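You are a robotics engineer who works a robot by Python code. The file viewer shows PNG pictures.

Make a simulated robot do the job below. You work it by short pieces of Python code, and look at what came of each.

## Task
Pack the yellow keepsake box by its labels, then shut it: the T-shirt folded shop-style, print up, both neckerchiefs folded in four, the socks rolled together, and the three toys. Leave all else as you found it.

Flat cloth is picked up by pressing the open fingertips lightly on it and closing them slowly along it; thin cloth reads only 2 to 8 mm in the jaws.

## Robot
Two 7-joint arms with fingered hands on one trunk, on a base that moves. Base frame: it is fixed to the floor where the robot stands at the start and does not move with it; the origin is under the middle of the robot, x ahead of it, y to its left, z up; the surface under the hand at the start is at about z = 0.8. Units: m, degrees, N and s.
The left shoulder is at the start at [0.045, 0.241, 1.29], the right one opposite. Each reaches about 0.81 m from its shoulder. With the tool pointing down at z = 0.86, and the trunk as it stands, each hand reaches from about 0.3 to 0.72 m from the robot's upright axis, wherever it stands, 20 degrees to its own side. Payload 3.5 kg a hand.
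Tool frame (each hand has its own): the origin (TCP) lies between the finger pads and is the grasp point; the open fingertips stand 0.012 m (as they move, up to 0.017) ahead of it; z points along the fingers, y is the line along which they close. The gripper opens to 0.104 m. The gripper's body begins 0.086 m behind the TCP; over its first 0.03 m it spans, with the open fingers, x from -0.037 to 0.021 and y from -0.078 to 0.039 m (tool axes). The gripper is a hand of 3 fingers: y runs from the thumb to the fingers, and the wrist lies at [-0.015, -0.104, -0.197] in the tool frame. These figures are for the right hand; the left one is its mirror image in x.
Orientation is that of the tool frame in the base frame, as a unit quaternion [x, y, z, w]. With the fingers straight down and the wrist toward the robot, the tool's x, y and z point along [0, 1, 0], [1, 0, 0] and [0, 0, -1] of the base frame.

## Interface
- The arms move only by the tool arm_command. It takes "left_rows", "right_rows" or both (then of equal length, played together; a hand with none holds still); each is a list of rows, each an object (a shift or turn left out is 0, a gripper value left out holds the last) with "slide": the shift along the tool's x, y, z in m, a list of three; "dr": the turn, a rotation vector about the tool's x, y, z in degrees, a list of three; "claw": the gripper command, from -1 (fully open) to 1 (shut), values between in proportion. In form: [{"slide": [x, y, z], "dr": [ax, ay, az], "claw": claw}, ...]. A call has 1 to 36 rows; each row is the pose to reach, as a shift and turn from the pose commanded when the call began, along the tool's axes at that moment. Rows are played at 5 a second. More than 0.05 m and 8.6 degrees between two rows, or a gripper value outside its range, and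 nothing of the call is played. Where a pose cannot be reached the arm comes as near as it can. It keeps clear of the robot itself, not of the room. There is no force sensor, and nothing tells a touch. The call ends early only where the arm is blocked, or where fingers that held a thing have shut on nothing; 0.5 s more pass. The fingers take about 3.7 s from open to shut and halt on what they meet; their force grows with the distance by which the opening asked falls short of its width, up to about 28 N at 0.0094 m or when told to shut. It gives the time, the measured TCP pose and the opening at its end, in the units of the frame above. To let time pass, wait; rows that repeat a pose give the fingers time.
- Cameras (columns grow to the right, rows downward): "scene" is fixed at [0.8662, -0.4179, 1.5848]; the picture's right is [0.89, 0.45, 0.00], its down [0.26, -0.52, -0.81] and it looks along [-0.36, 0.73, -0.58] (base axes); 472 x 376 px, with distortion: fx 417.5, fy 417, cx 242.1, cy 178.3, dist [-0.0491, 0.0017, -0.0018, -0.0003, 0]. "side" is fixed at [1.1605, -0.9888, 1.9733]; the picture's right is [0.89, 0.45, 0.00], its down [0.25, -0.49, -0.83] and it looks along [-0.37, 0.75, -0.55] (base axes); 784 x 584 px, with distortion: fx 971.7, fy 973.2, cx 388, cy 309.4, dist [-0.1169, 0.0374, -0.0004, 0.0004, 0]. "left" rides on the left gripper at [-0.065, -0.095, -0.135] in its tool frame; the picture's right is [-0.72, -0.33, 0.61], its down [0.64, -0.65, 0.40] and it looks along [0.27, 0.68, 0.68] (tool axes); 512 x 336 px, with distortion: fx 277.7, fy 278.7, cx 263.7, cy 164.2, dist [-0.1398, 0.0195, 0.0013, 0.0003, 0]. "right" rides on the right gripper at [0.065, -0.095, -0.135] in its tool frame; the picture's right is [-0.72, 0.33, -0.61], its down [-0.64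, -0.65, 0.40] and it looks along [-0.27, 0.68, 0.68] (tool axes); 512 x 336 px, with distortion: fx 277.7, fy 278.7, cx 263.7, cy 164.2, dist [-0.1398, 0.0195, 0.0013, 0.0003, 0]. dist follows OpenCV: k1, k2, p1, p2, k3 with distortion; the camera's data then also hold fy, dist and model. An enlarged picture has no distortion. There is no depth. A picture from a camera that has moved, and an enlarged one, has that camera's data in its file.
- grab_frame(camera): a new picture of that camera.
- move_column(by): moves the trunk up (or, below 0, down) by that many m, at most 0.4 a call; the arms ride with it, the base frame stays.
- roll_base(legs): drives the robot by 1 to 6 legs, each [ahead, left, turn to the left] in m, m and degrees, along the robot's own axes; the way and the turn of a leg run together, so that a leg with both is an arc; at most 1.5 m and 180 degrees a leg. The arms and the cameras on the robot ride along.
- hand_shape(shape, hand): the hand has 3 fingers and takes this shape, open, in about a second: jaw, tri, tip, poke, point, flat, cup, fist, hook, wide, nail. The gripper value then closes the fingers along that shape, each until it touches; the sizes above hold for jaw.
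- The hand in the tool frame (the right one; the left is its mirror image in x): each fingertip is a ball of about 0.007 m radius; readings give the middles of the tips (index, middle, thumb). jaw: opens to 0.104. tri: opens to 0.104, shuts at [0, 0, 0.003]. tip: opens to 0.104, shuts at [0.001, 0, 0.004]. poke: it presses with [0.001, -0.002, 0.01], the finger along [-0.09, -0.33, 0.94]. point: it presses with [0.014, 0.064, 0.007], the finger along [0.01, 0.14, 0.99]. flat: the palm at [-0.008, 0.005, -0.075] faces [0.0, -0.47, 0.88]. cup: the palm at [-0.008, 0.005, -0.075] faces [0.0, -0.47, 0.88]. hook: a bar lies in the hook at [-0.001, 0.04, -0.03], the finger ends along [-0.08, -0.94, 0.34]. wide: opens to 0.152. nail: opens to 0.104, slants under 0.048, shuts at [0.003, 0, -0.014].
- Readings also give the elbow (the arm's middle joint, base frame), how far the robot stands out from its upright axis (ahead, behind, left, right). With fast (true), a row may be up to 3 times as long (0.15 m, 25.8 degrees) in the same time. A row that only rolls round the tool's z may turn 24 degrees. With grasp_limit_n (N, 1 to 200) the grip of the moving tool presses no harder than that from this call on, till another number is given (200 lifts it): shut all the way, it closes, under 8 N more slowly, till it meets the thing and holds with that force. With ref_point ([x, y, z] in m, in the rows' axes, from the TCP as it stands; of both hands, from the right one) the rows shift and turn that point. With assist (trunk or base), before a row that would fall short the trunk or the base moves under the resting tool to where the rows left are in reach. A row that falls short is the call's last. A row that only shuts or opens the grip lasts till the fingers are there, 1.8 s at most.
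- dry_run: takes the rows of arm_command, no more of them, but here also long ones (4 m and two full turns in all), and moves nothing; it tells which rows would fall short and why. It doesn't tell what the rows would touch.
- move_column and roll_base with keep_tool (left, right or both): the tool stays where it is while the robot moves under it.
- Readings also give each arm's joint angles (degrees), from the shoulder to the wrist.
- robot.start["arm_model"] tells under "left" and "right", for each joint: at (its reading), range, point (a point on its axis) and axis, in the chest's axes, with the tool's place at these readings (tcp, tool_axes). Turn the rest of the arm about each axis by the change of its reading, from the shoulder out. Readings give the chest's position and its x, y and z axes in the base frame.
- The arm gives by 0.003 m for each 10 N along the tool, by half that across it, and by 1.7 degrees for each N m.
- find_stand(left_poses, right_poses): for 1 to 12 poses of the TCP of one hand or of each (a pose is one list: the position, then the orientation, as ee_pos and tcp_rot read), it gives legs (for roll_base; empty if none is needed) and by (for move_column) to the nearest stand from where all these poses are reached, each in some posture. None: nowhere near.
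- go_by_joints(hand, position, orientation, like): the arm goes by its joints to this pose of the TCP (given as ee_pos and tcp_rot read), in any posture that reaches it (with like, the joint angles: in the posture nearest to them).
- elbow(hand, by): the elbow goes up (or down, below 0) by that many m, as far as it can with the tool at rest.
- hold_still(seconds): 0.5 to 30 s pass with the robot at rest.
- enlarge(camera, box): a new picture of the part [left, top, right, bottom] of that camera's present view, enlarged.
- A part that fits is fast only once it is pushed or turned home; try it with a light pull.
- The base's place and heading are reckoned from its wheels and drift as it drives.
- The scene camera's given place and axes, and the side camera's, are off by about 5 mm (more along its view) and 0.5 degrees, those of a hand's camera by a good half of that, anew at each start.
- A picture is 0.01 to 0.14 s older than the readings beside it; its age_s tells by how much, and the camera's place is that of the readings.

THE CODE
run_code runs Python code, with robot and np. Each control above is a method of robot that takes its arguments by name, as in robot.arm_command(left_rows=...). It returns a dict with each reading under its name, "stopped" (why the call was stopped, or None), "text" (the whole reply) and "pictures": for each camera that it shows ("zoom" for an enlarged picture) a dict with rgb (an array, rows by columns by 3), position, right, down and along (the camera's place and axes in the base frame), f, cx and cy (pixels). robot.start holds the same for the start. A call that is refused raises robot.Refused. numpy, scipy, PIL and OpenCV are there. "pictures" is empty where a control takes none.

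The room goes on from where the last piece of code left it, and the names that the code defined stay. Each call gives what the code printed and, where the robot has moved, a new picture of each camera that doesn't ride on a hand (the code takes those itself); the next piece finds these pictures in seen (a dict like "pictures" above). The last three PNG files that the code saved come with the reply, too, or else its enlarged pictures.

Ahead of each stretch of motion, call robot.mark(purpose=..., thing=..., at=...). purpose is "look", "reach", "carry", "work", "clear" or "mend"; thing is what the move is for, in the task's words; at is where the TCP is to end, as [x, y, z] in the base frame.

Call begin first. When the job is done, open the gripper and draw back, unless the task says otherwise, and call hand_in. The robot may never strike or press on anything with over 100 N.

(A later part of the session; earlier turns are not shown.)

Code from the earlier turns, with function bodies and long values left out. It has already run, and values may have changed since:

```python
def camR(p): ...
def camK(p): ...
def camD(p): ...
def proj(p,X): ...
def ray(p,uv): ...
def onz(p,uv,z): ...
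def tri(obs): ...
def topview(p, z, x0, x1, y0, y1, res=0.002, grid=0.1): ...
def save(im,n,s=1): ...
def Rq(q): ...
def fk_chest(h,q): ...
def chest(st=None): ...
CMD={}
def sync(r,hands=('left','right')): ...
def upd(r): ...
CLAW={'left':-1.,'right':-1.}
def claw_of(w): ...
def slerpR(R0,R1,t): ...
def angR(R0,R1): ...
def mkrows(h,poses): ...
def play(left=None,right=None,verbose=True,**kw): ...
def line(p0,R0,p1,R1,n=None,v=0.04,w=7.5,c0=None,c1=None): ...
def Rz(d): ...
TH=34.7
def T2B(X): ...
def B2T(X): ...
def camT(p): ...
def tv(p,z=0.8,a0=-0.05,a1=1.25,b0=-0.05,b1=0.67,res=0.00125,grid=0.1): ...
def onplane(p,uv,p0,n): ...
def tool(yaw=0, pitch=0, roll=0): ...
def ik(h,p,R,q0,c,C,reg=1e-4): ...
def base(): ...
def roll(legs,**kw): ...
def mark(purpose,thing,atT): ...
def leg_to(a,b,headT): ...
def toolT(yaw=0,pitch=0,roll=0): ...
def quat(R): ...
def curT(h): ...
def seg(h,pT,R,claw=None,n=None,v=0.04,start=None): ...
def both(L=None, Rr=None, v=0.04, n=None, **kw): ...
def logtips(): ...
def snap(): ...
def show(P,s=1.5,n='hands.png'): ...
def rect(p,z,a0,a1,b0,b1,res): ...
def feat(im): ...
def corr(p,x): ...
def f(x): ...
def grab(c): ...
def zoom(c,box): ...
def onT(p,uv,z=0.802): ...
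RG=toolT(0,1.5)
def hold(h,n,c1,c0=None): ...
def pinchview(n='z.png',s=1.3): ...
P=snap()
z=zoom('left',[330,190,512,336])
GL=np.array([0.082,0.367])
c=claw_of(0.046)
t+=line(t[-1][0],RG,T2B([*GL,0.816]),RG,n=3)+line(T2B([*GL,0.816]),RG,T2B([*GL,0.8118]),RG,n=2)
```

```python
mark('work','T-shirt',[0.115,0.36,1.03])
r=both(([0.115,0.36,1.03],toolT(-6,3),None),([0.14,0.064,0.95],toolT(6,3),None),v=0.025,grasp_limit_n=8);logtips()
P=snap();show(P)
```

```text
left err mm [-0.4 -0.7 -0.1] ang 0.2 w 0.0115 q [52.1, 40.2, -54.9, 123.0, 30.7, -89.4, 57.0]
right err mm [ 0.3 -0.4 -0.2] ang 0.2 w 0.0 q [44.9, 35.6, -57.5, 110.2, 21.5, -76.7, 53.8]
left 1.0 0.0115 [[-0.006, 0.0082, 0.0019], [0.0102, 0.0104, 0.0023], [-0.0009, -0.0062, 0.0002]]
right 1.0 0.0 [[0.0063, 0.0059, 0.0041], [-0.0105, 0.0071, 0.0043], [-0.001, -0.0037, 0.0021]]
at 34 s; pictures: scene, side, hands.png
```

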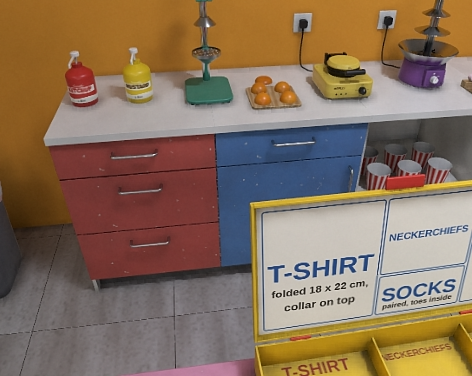

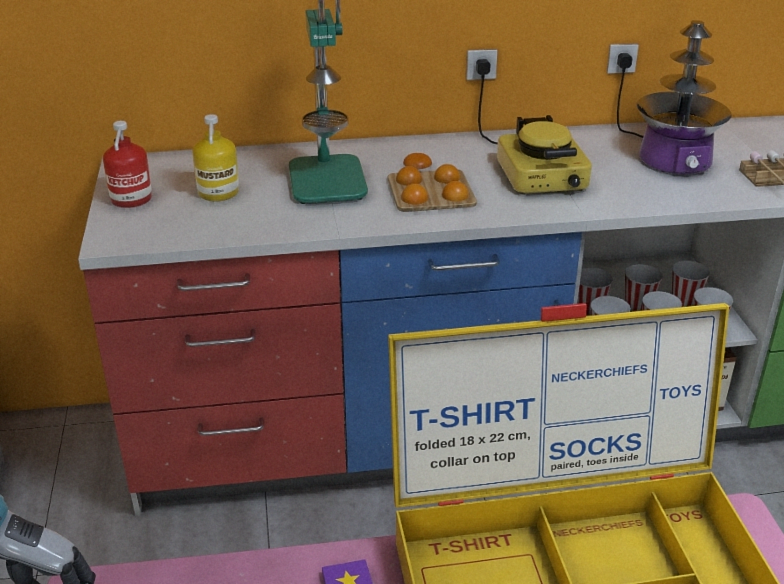

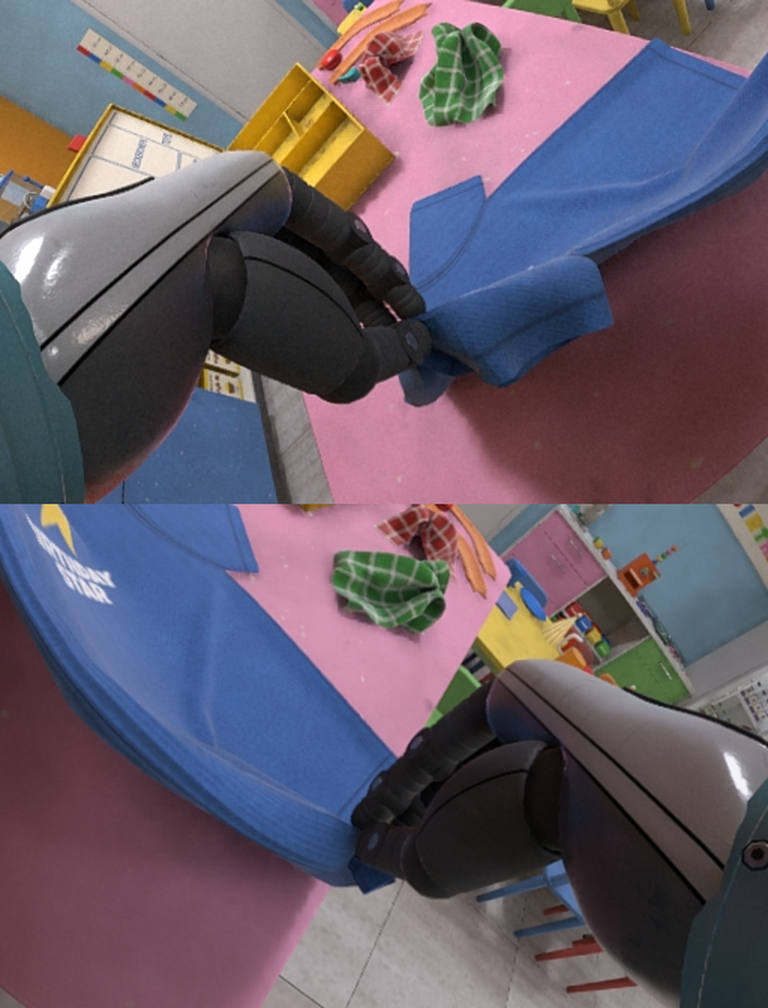

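```python
def dry(left=None,right=None):
    tr={h:t for h,t in(('left',left),('right',right)) if t}
    idx=lambda t:[t[int(i)] for i in np.unique(np.linspace(0,len(t)-1,min(len(t),36)).round())]
    r=robot.dry_run(**{h+'_rows':mkrows(h,idx(t)) for h,t in tr.items()})
    txt=[l for l in r['text'].split('\n') if 'fingertips' not in l];ok=txt[0].startswith('every row')
    if not ok: print('\n'.join(txt))
    return ok
L=seg('left',[0.04,0.368,1.305],toolT(-18,8),n=14);Rr=seg('right',[0.04,0.066,1.225],toolT(18,8),n=14)
if dry(L,Rr):
    mark('work','T-shirt',[0.04,0.368,1.305])
    r=play(left=L,right=Rr);logtips()
    P=snap();show(P)
```

```text
left err mm [-0.5 -0.3 -0.1] ang 0.1 w 0.0115 q [99.7, 47.1, -49.3, 128.2, 80.5, -101.7, 57.9]
right err mm [-0.3 -0.6 -0.6] ang 0.3 w 0.0 q [83.0, 44.7, -48.1, 137.1, 66.7, -101.3, 60.7]
left 1.0 0.0115 [[-0.006, 0.0082, 0.0019], [0.0102, 0.0104, 0.0023], [-0.0009, -0.0062, 0.0002]]
right 1.0 0.0 [[0.0063, 0.0059, 0.0041], [-0.0105, 0.0071, 0.0043], [-0.001, -0.0037, 0.0021]]
at 39 s; pictures: scene, side, hands.png
```

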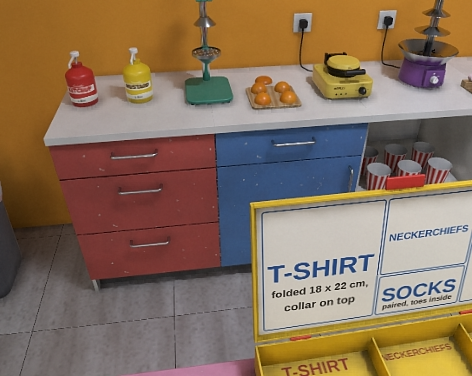

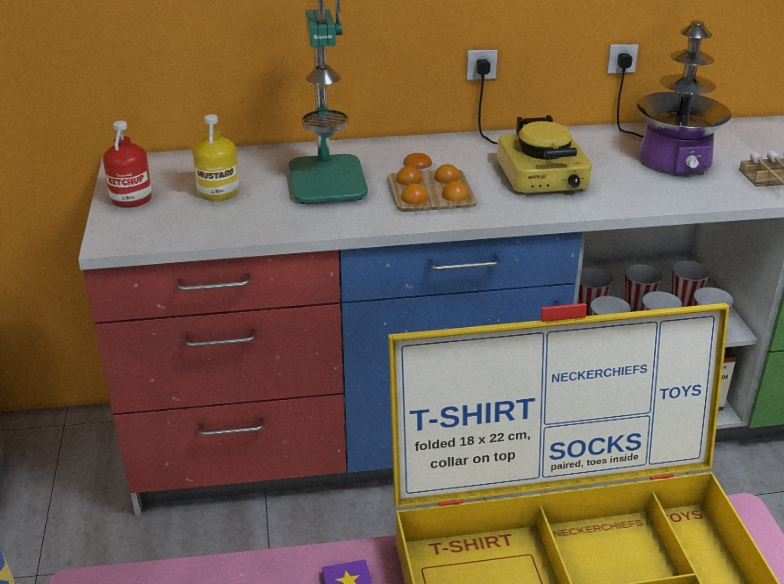

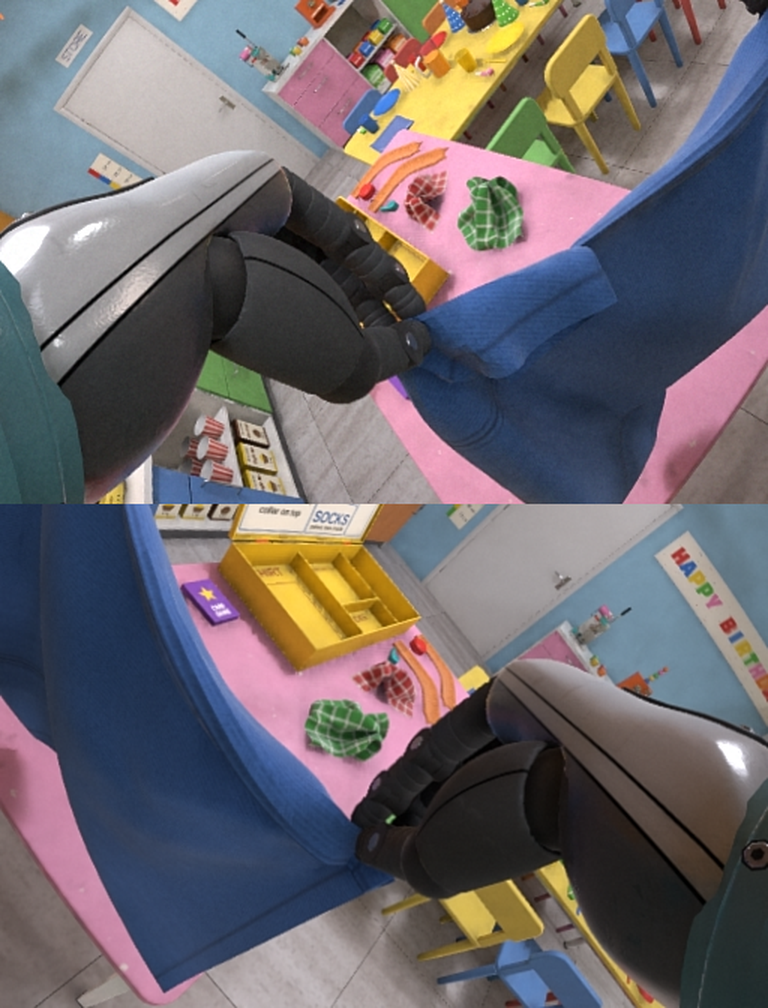

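```python
def triT(obs):
    X,e=tri(obs);return B2T(X),np.round(e,4)
print(triT([(P['left'],(667/1.5,390/1.5)),(P['right'],(53/1.5,244/1.5))]))
print(B2T(onplane(P['right'],[(163/1.5,488/1.5)],T2B([0.04,0,0]),Rz(TH)@[1,0,0])))
a=zoom('left',[260,200,512,336]);b=zoom('right',[0,0,200,200])
im=np.hstack([a['rgb'],b['rgb']]);save((255*(im/255.)**0.6).astype(np.uint8),'z.png',1.4)
```

```text
(array([0.0604, 0.2917, 0.9235]), array([0.0007, 0.0007]))
[[0.04   0.0332 0.8089]]
at 41 s; pictures: z.png
```

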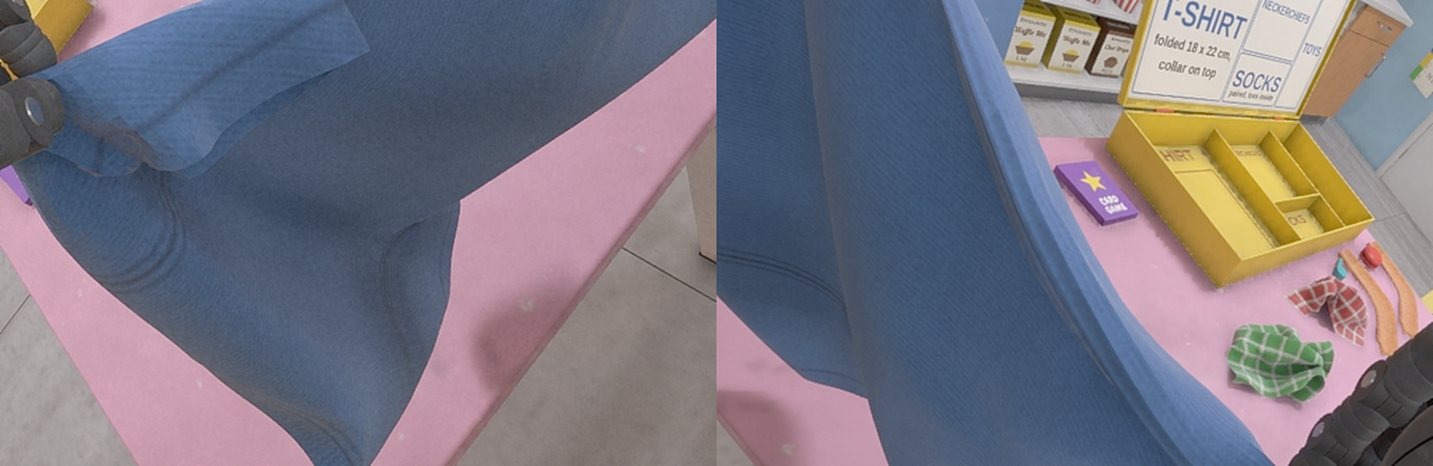

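```python
def path(h,way,n=None,v=0.03):
    # way: list of (posT,R[,claw]); straight pieces, n rows each (list) or by speed
    out=[];p0,R0=CMD[h];c0=CLAW[h]
    for i,w in enumerate(way):
        c=w[2] if len(w)>2 else None
        out+=line(p0,R0,T2B(w[0]),w[1],n=None if n is None else n[i],v=v,c0=c0,c1=c)
        p0,R0=T2B(w[0]),w[1]
        if c is not None:c0=c
    return out
L=path('left',[([0.075,0.385,1.262],toolT(-16,8)),([0.16,0.39,1.195],toolT(-12,8)),([0.275,0.39,1.09],toolT(-6,8))],n=[3,5,7])
Rr=path('right',[([0.072,0.082,1.182],toolT(16,8)),([0.148,0.086,1.115],toolT(12,8)),([0.255,0.086,1.01],toolT(6,8))],n=[3,5,7])
if dry(L,Rr):
    mark('work','T-shirt',[0.275,0.39,1.09])
    r=play(left=L,right=Rr);logtips()
    P=snap();show(P)
```

```text
left err mm [0.  0.  0.2] ang 0.2 w 0.0115 q [75.8, 35.3, -65.9, 87.0, 44.1, -68.0, 43.7]
right err mm [-0.6  0.1  0.2] ang 0.3 w 0.0 q [65.6, 27.1, -66.4, 86.9, 30.2, -67.0, 51.3]
left 1.0 0.0115 [[-0.006, 0.0082, 0.0019], [0.0102, 0.0104, 0.0023], [-0.0009, -0.0062, 0.0002]]
right 1.0 0.0 [[0.0063, 0.0059, 0.0041], [-0.0105, 0.0071, 0.0043], [-0.001, -0.0037, 0.0021]]
at 46 s; pictures: scene, side, hands.png
```

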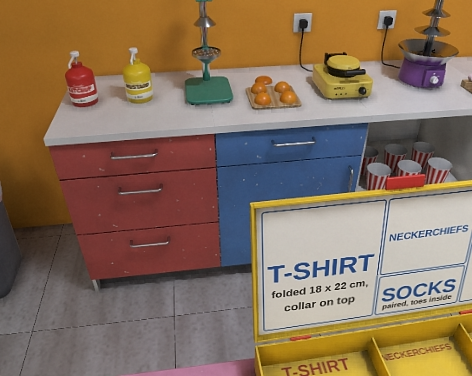

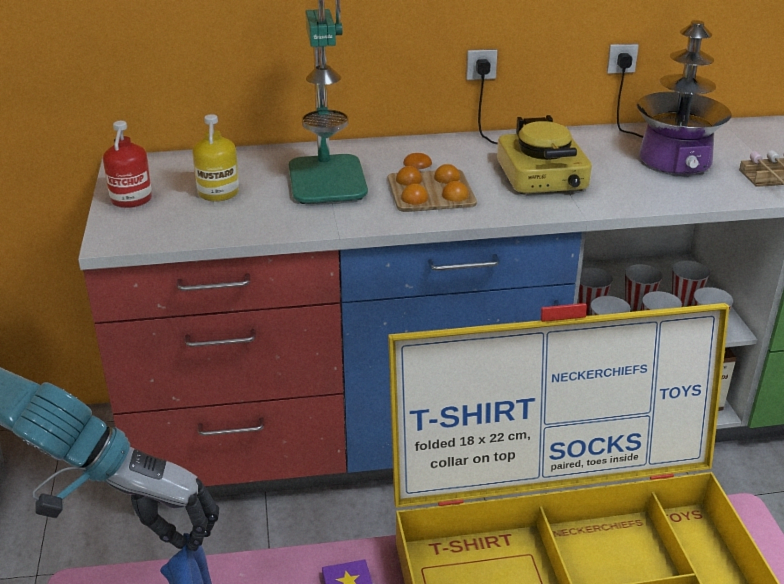

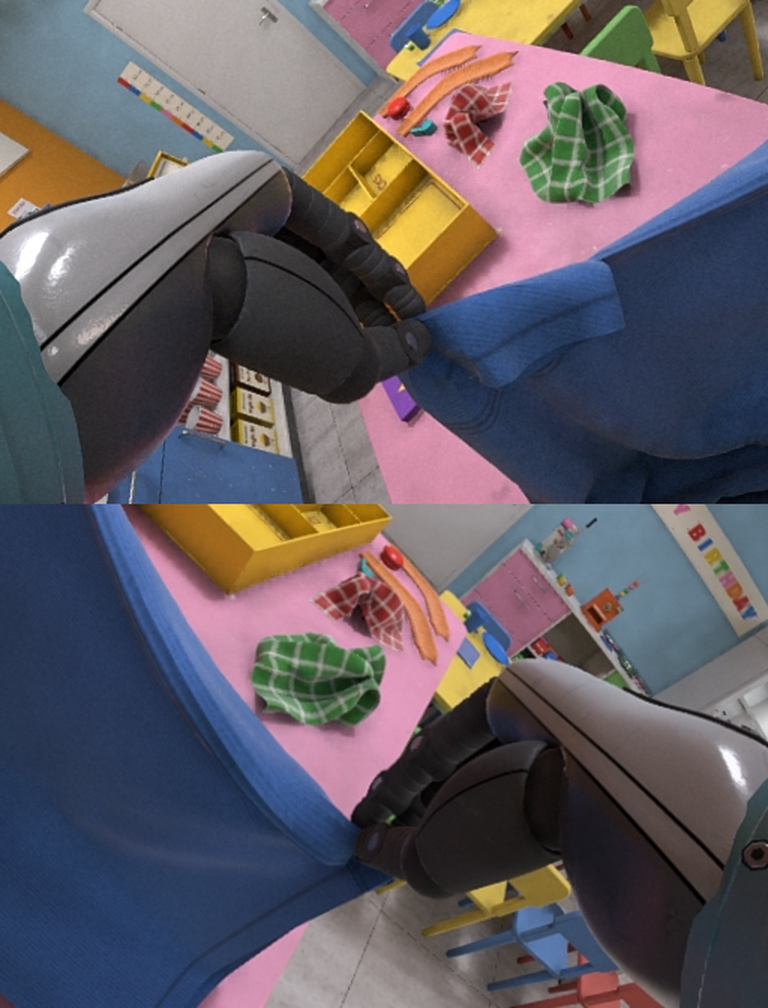

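```python
mark('work','T-shirt',[0.37,0.39,1.0])
r=roll([[0.13,0,0]],keep_tool='both')
print(curT('left'),curT('right'))
L=path('left',[([0.375,0.392,1.0],toolT(-8,-18))],n=[7])
Rr=path('right',[([0.345,0.086,0.925],toolT(8,-18))],n=[7])
if dry(L,Rr):
    r=play(left=L,right=Rr);logtips()
P=snap();show(P)
```

```text
stopped None base T [-0.2349  0.2078] head T -0.1
[0.271  0.3906 1.0902] [0.2515 0.0865 1.0105]
left err mm [ 0.3 -0.1  0.1] ang 0.3 w 0.0111 q [76.1, 23.0, -67.9, 59.6, 60.3, -76.9, 25.4]
right err mm [0.4 0.5 0.3] ang 0.3 w 0.0 q [66.7, 16.4, -67.3, 61.4, 50.5, -73.2, 33.3]
left 1.0 0.0111 [[-0.006, 0.0082, 0.0019], [0.0102, 0.0104, 0.0023], [-0.0009, -0.0062, 0.0002]]
right 1.0 0.0 [[0.0063, 0.0059, 0.0041], [-0.0105, 0.0071, 0.0043], [-0.001, -0.0037, 0.0021]]
at 52 s; pictures: scene, side, hands.png
```

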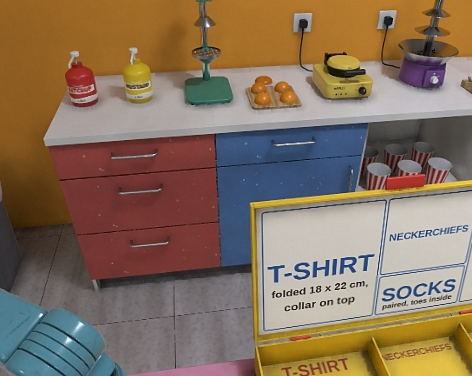

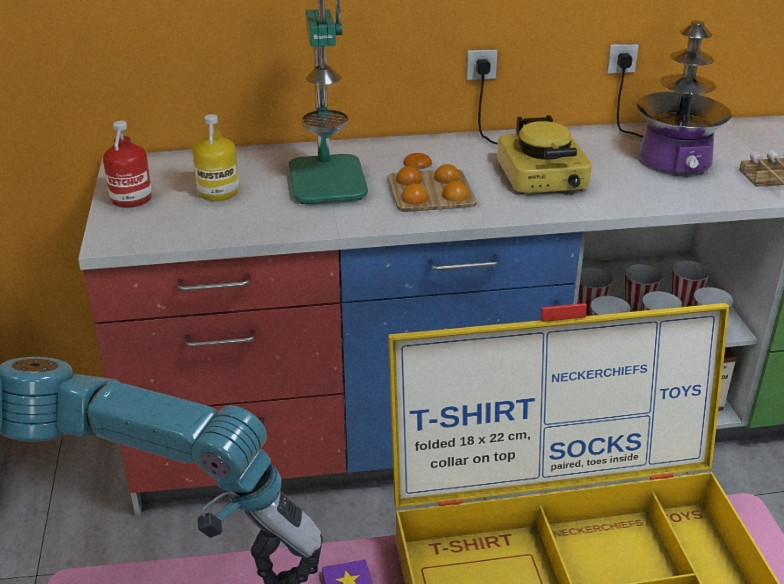

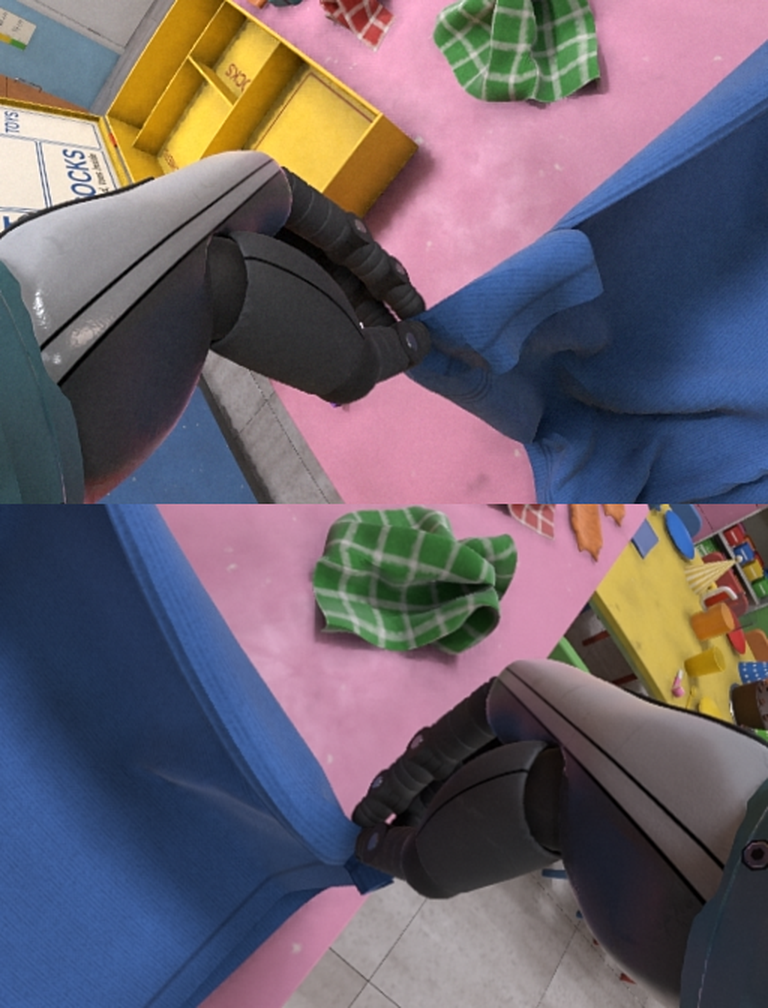

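```python
def bright(im,g=0.6): return (255*(im/255.)**g).astype(np.uint8)
save(bright(np.hstack([tv(P[c],0.803,0.1,0.6,0.0,0.6,0.0009,0.05) for c in('left','right')])),'t.png')
a=zoom('left',[320,200,512,336]);save(bright(a['rgb']),'z.png',1.6)
```

```text
at 52 s; pictures: t.png, z.png
```

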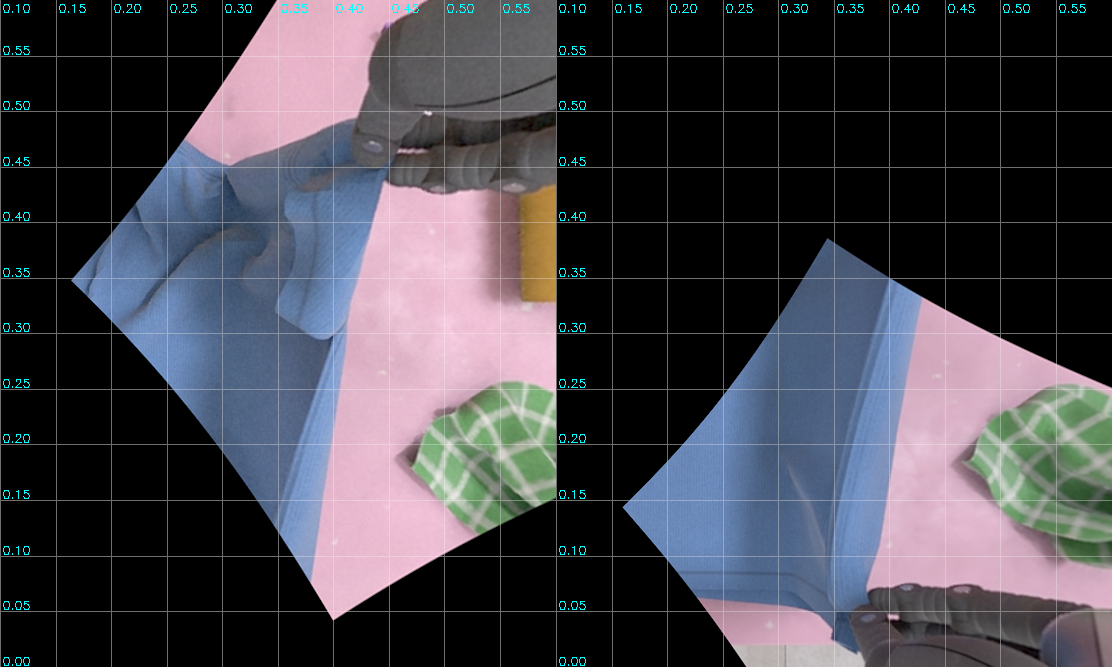

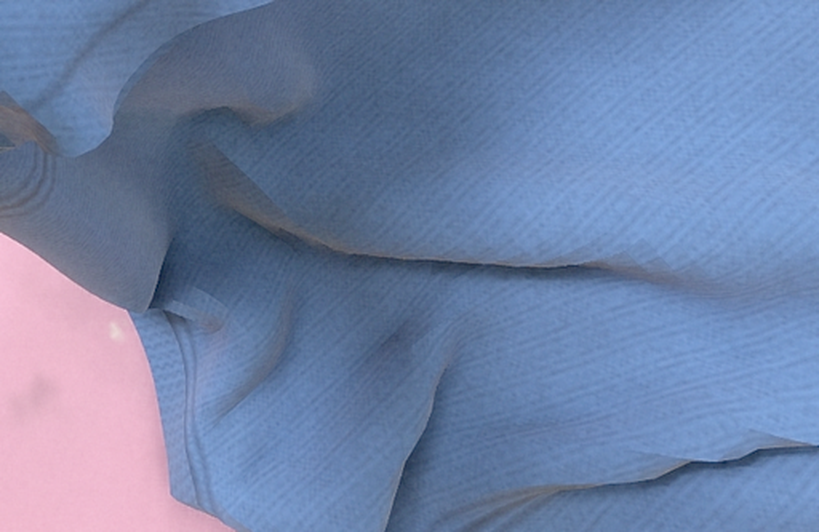

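```python
L=path('left',[([0.435,0.398,0.945],toolT(-6,0)),([0.485,0.40,0.875],toolT(-4,22))],n=[4,5])
Rr=path('right',[([0.395,0.086,0.88],toolT(6,-3)),([0.43,0.086,0.835],toolT(4,12))],n=[4,5])
if dry(L,Rr):
    mark('work','T-shirt',[0.485,0.40,0.875])
    r=play(left=L,right=Rr);logtips()
    P=snap();show(P)
    save(bright(np.hstack([tv(P[c],0.803,0.1,0.6,0.0,0.6,0.0009,0.05) for c in('left','right')])),'t.png')
```

```text
left err mm [ 0.8 -0.2 -0.7] ang 0.2 w 0.0111 q [58.5, 12.8, -64.1, 34.2, 9.4, -17.9, 53.9]
right err mm [ 0.6  0.5 -0.3] ang 0.3 w 0.0 q [56.0, 8.6, -68.3, 41.3, 13.7, -32.4, 54.2]
left 1.0 0.0111 [[-0.006, 0.0082, 0.0019], [0.0102, 0.0104, 0.0023], [-0.0009, -0.0062, 0.0002]]
right 1.0 0.0 [[0.0063, 0.0059, 0.0041], [-0.0105, 0.0071, 0.0043], [-0.001, -0.0037, 0.0021]]
at 55 s; pictures: scene, side, hands.png, t.png
```

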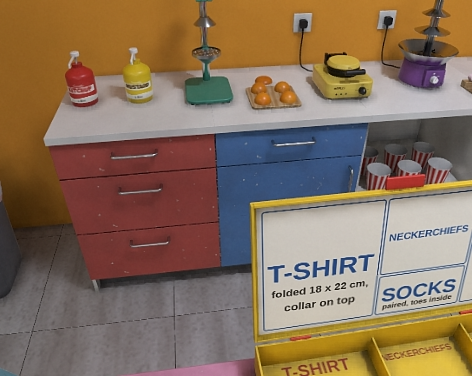

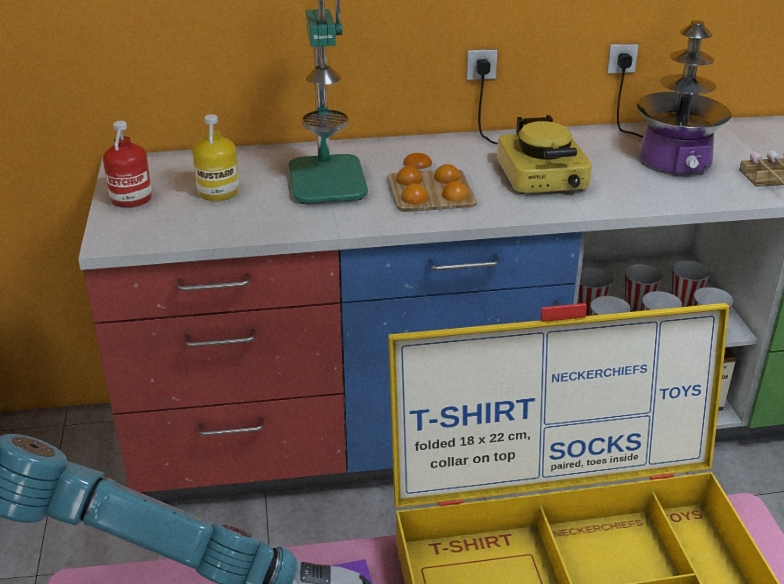

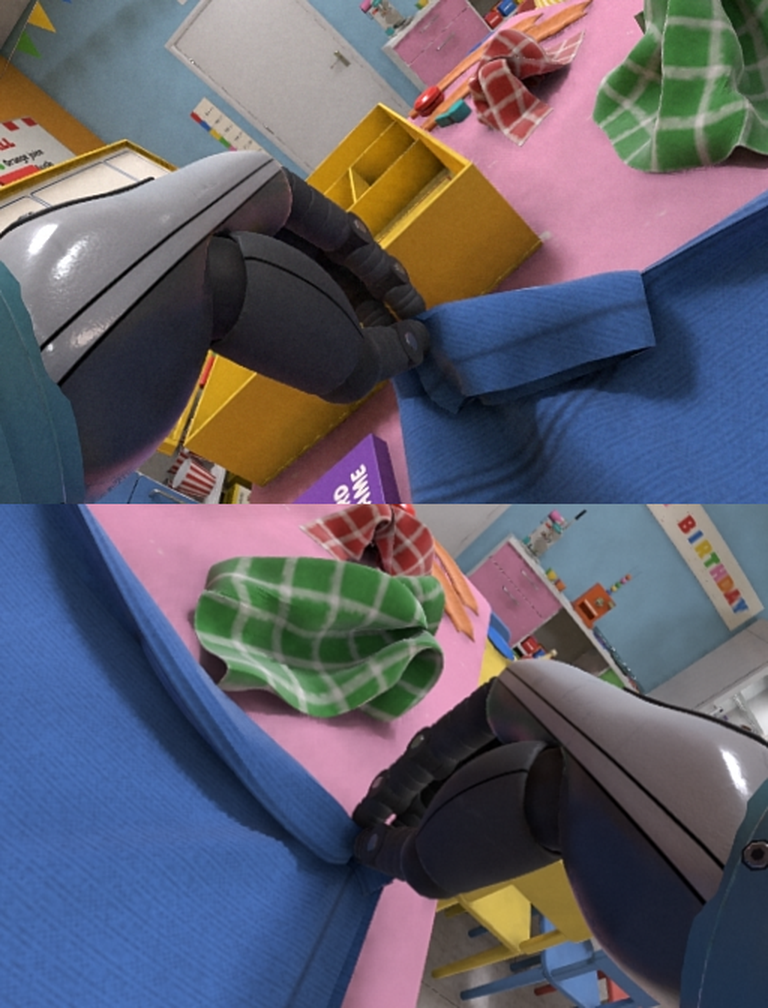

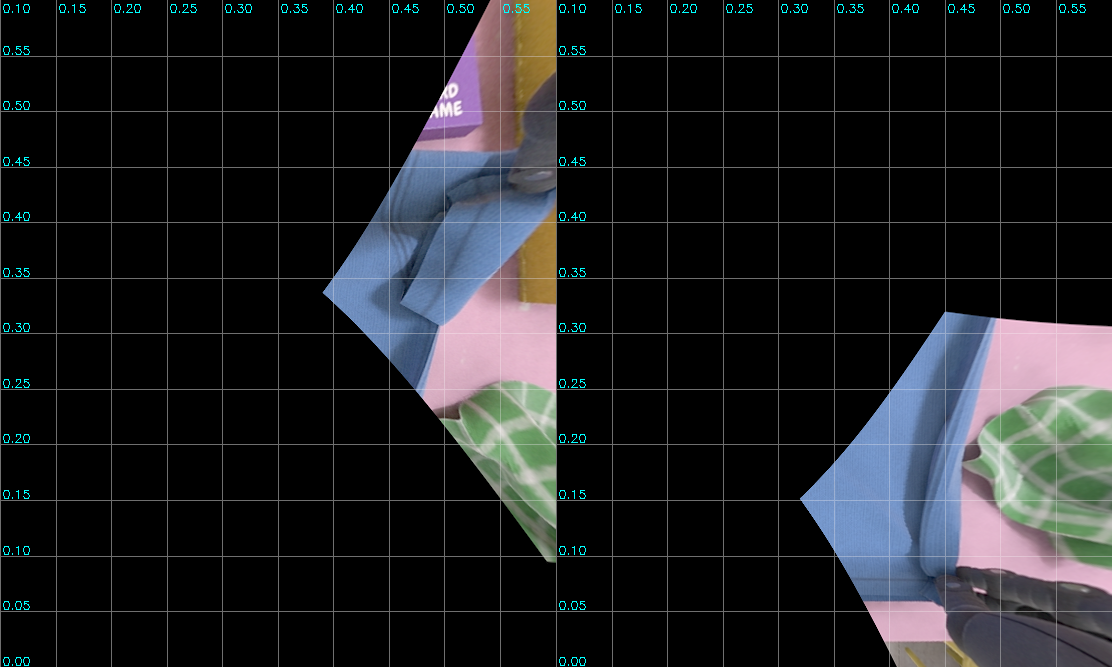

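```python
L=path('left',[([0.44,0.402,0.882],toolT(-2,12)),([0.385,0.403,0.872],toolT(0,6)),([0.335,0.403,0.835],toolT(0,2)),([0.323,0.403,0.8175],RG)],n=[3,3,3,2])
Rr=path('right',[([0.42,0.086,0.842],toolT(2,8)),([0.402,0.086,0.84],toolT(0,4)),([0.387,0.086,0.826],toolT(0,2)),([0.382,0.086,0.8165],RG)],n=[3,3,3,2])
mark('work','T-shirt',[0.323,0.403,0.8175])
r=play(left=L,right=Rr)
mark('clear','T-shirt',[0.2,0.40,1.05])
L=path('left',[([0.303,0.403,0.8175],RG,claw_of(0.046))],n=[9]);Rr=path('right',[([0.364,0.086,0.8165],RG,claw_of(0.04))],n=[9])
r=play(left=L,right=Rr);logtips()
L=path('left',[([0.30,0.403,0.86],RG),([0.14,0.47,1.10],toolT(-12,-8))],n=[2,7]);Rr=path('right',[([0.36,0.086,0.86],RG),([0.15,0.07,1.08],toolT(12,-8))],n=[2,7])
r=play(left=L,right=Rr)
P=snap();show(P)
def tops(P,a0=-0.02,a1=0.6,b0=0.0,b1=0.62,res=0.001,z=0.803,n='t.png',g=0.7): save(bright(np.hstack([tv(P[c],z,a0,a1,b0,b1,res,0.05) for c in('left','right')]),g),n)
tops(P)
```

```text
left err mm [ 0.4 -0.   0.2] ang 0.3 w 0.0111 q [47.0, 31.9, -69.5, 77.8, 19.3, -50.8, 60.0]
right err mm [0.6 0.6 1. ] ang 0.1 w 0.0 q [54.9, 11.9, -70.5, 50.8, 22.3, -45.9, 54.0]
left err mm [0.7 0.3 0.2] ang 0.3 w 0.0466 q [44.6, 34.2, -69.1, 83.4, 17.0, -53.0, 62.2]
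right err mm [0.1 0.5 0.1] ang 0.1 w 0.0403 q [52.5, 15.2, -70.4, 58.8, 19.5, -49.4, 57.3]
left 0.12 0.0466 [[-0.0065, 0.0317, 0.0039], [0.0113, 0.0303, 0.0044], [0.0004, -0.0309, 0.0027]]
right 0.23 0.0403 [[0.006, 0.0266, 0.0042], [-0.0103, 0.0268, 0.0032], [0.0005, -0.028, 0.0034]]
left err mm [-0.1  0.4 -0.7] ang 0.3 w 0.0466 q [63.2, 72.8, -51.3, 138.6, 68.5, -83.8, 49.8]
right err mm [ 0.9  0.1 -0.6] ang 0.2 w 0.0407 q [64.5, 41.6, -57.8, 134.9, 53.5, -102.5, 64.5]
at 63 s; pictures: scene, side, hands.png, t.png
```

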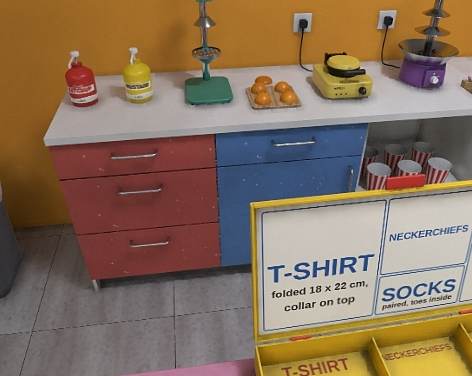

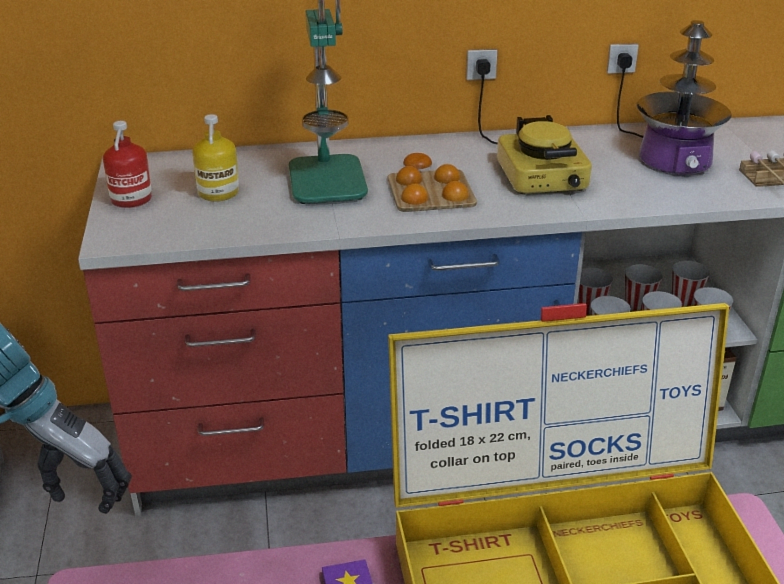

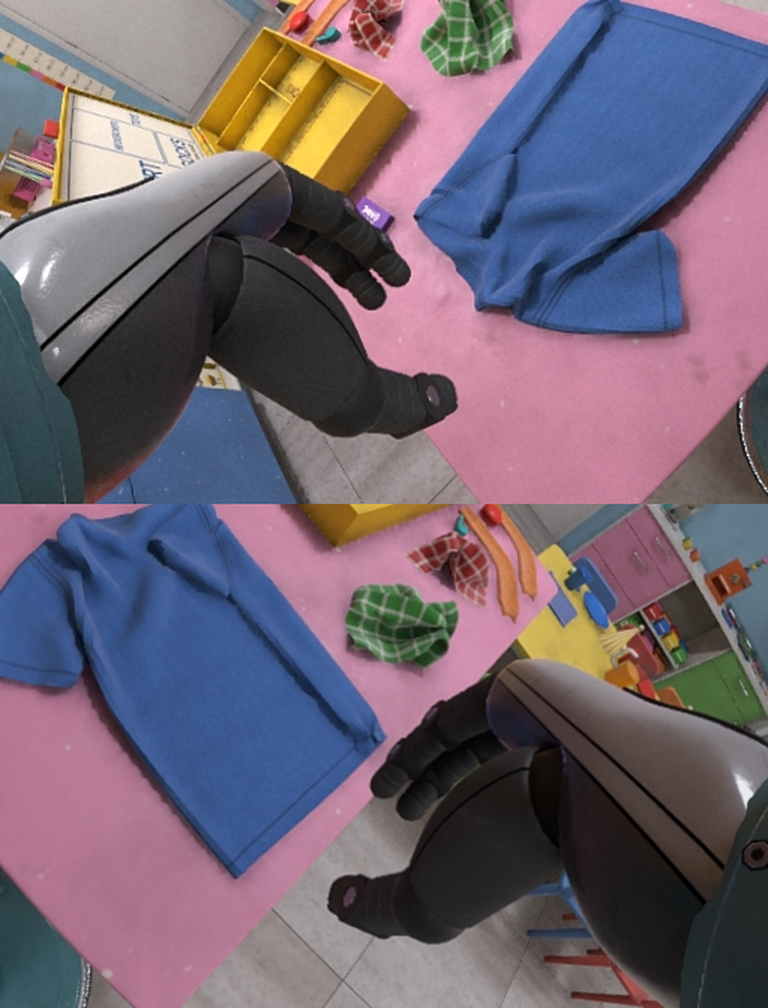

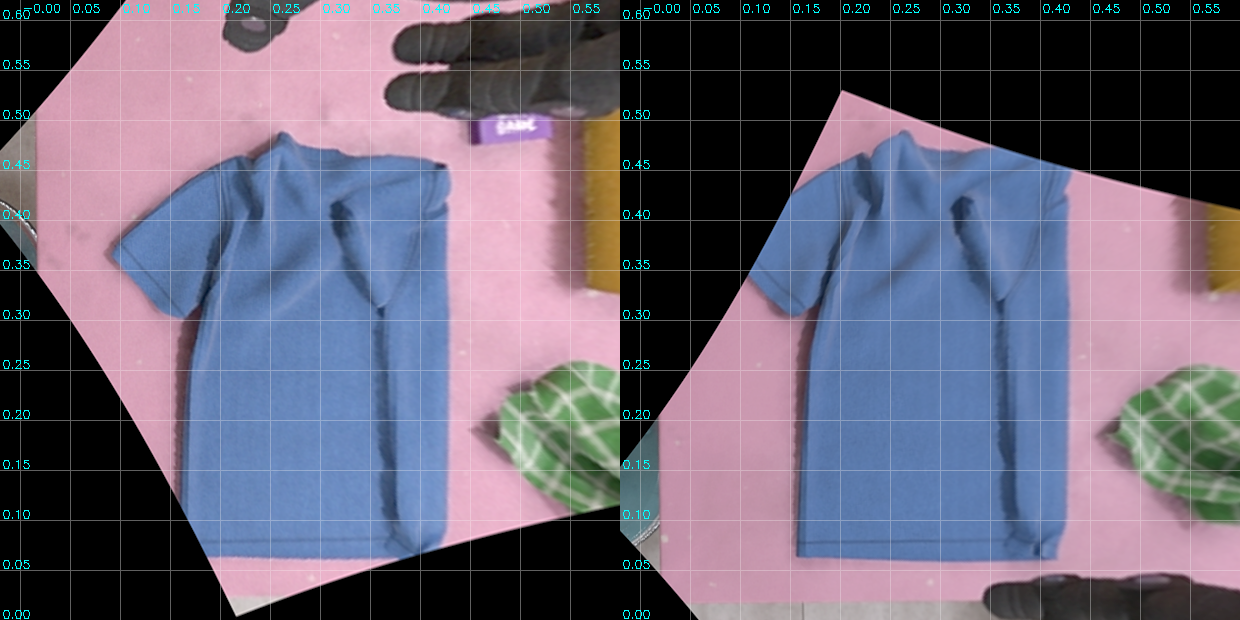

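```python
a=zoom('left',[262,85,470,235]);save(bright(a['rgb']),'z.png',2)
Zl=a
```

```text
at 63 s; pictures: z.png
```

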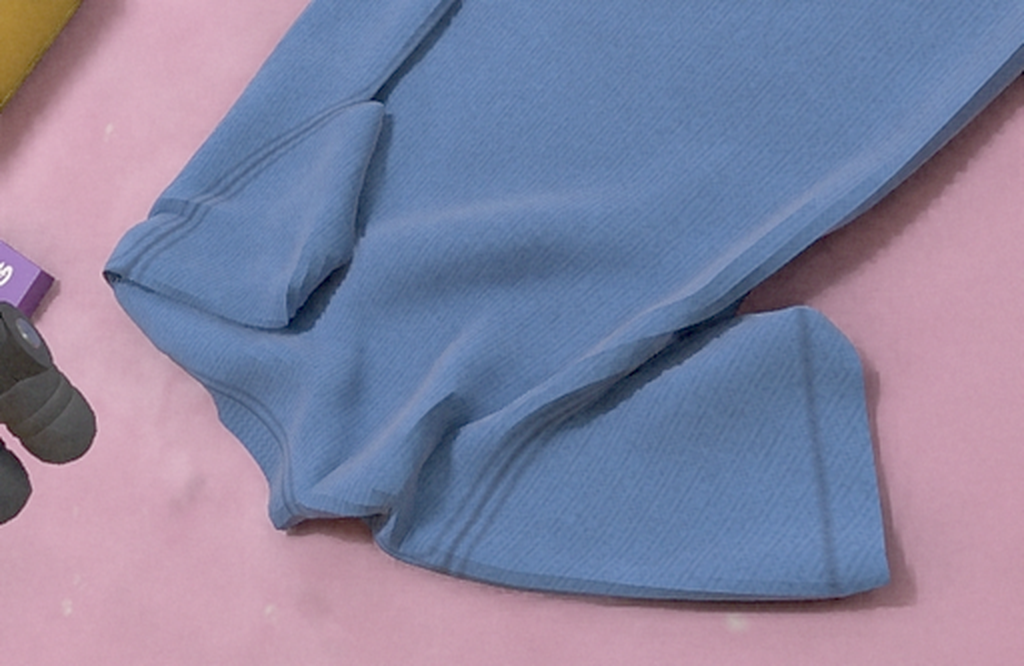

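```python
a=zoom('left',[270,130,370,220]);save(bright(a['rgb']),'z.png',2)
save(bright(tv(a,0.805,0.17,0.46,0.36,0.53,0.0003,0.05)),'t.png')
```

```text
at 63 s; pictures: z.png, t.png
```

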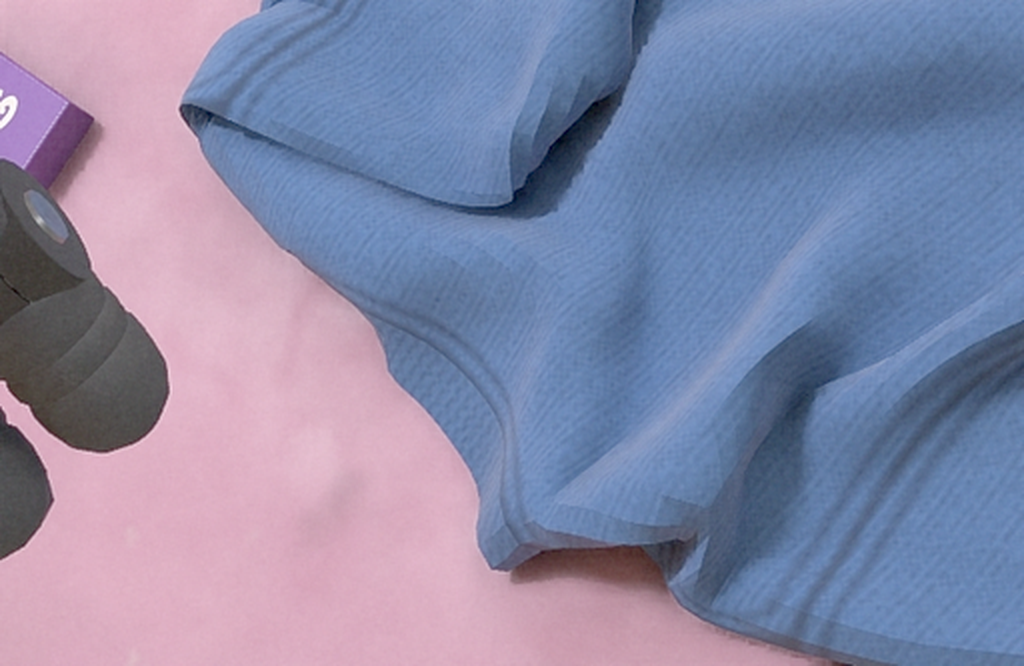

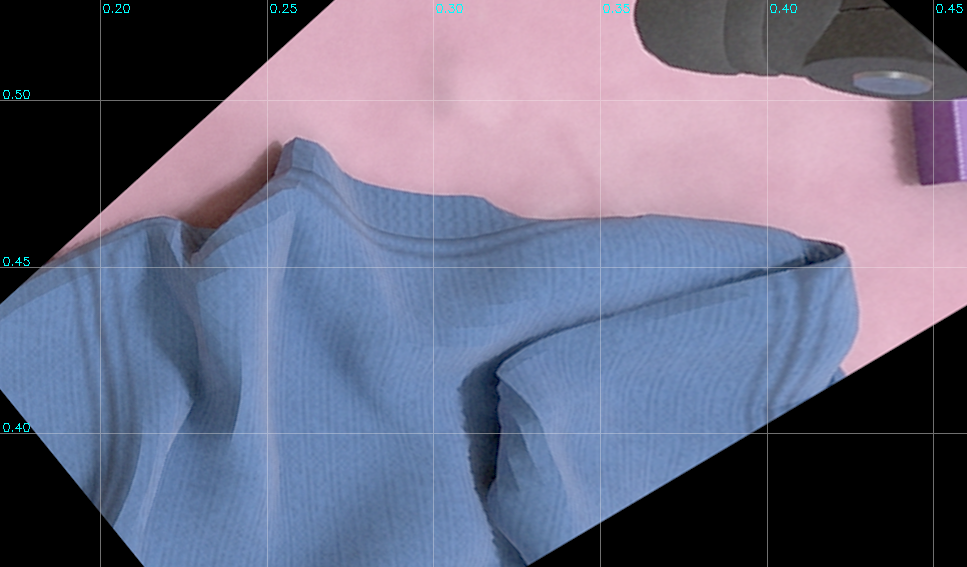

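```python
def column(by,**kw):
    r=robot.move_column(by=by,**kw);upd(r);sync(r);print('stopped',r['stopped'],'chest',B2T(r['chest position']),np.array(r['chest axes'])[0],r['trunk travel left (down, up)'],r['stands out']);return r
mark('reach','T-shirt',[0.125,0.348,0.813])
r=column(-0.12)
print(curT('left'),curT('right'))
GL=np.array([0.125,0.349]);GR=np.array([0.168,0.098])
RL=toolT(-48,1.5);RR=toolT(85,1.5)
L=path('left',[([*GL,0.86],RL,claw_of(0.042))],n=[11]);Rr=path('right',[([*GR,0.86],RR,claw_of(0.04))],n=[11])
if dry(L,Rr):
    r=play(left=L,right=Rr);P=snap();show(P);tops(P,0.02,0.45,0.0,0.55,0.0008)
```

```text
stopped None chest [-0.1758  0.2083  1.1704] [ 0.8144  0.5586 -0.1573] [-0.265, 0.489] [0.45, 0.24, 0.59, 0.48]
[0.1425 0.4701 0.9777] [0.15   0.0704 0.9608]
left hand would fall short: row 1, 2, 3, 4, 5, 6, 7, 8, 9 (row 1: joint 4 at its end (1 is at the shoulder); short by 0.008 m and 2.0 degrees; another posture of the arm reaches the last pose; with assist the robot looks for a place from which the rows are in reach)
at 65 s; pictures: scene, side
```

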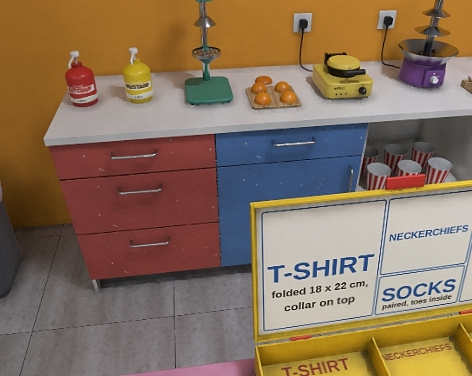

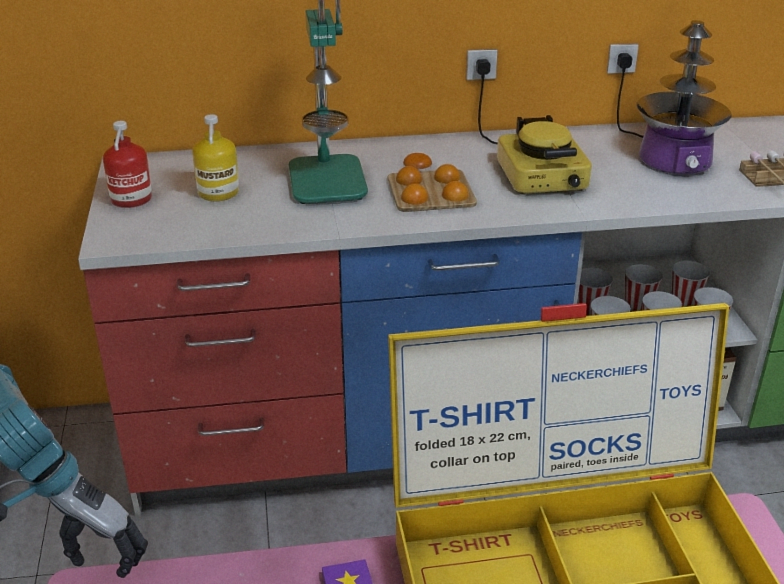

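```python
L=path('left',[([0.165,0.42,0.92],toolT(-25,-4),0.14),([*GL,0.85],RL,claw_of(0.042))],n=[4,7]);Rr=path('right',[([*GR,0.85],RR,claw_of(0.04))],n=[11])
if dry(L,Rr):
    r=play(left=L,right=Rr);P=snap();show(P);tops(P,0.02,0.45,0.0,0.55,0.0008)
```

```text
left err mm [-0.8 -0.6 -0.7] ang 0.3 w 0.0437 q [35.3, 58.0, -52.1, 140.7, 41.4, -63.3, 23.6]
right err mm [ 0.1  0.4 -0.9] ang 0.1 w 0.0407 q [50.7, 46.0, -55.6, 116.7, 78.3, -65.7, -29.7]
at 68 s; pictures: scene, side, hands.png, t.png
```

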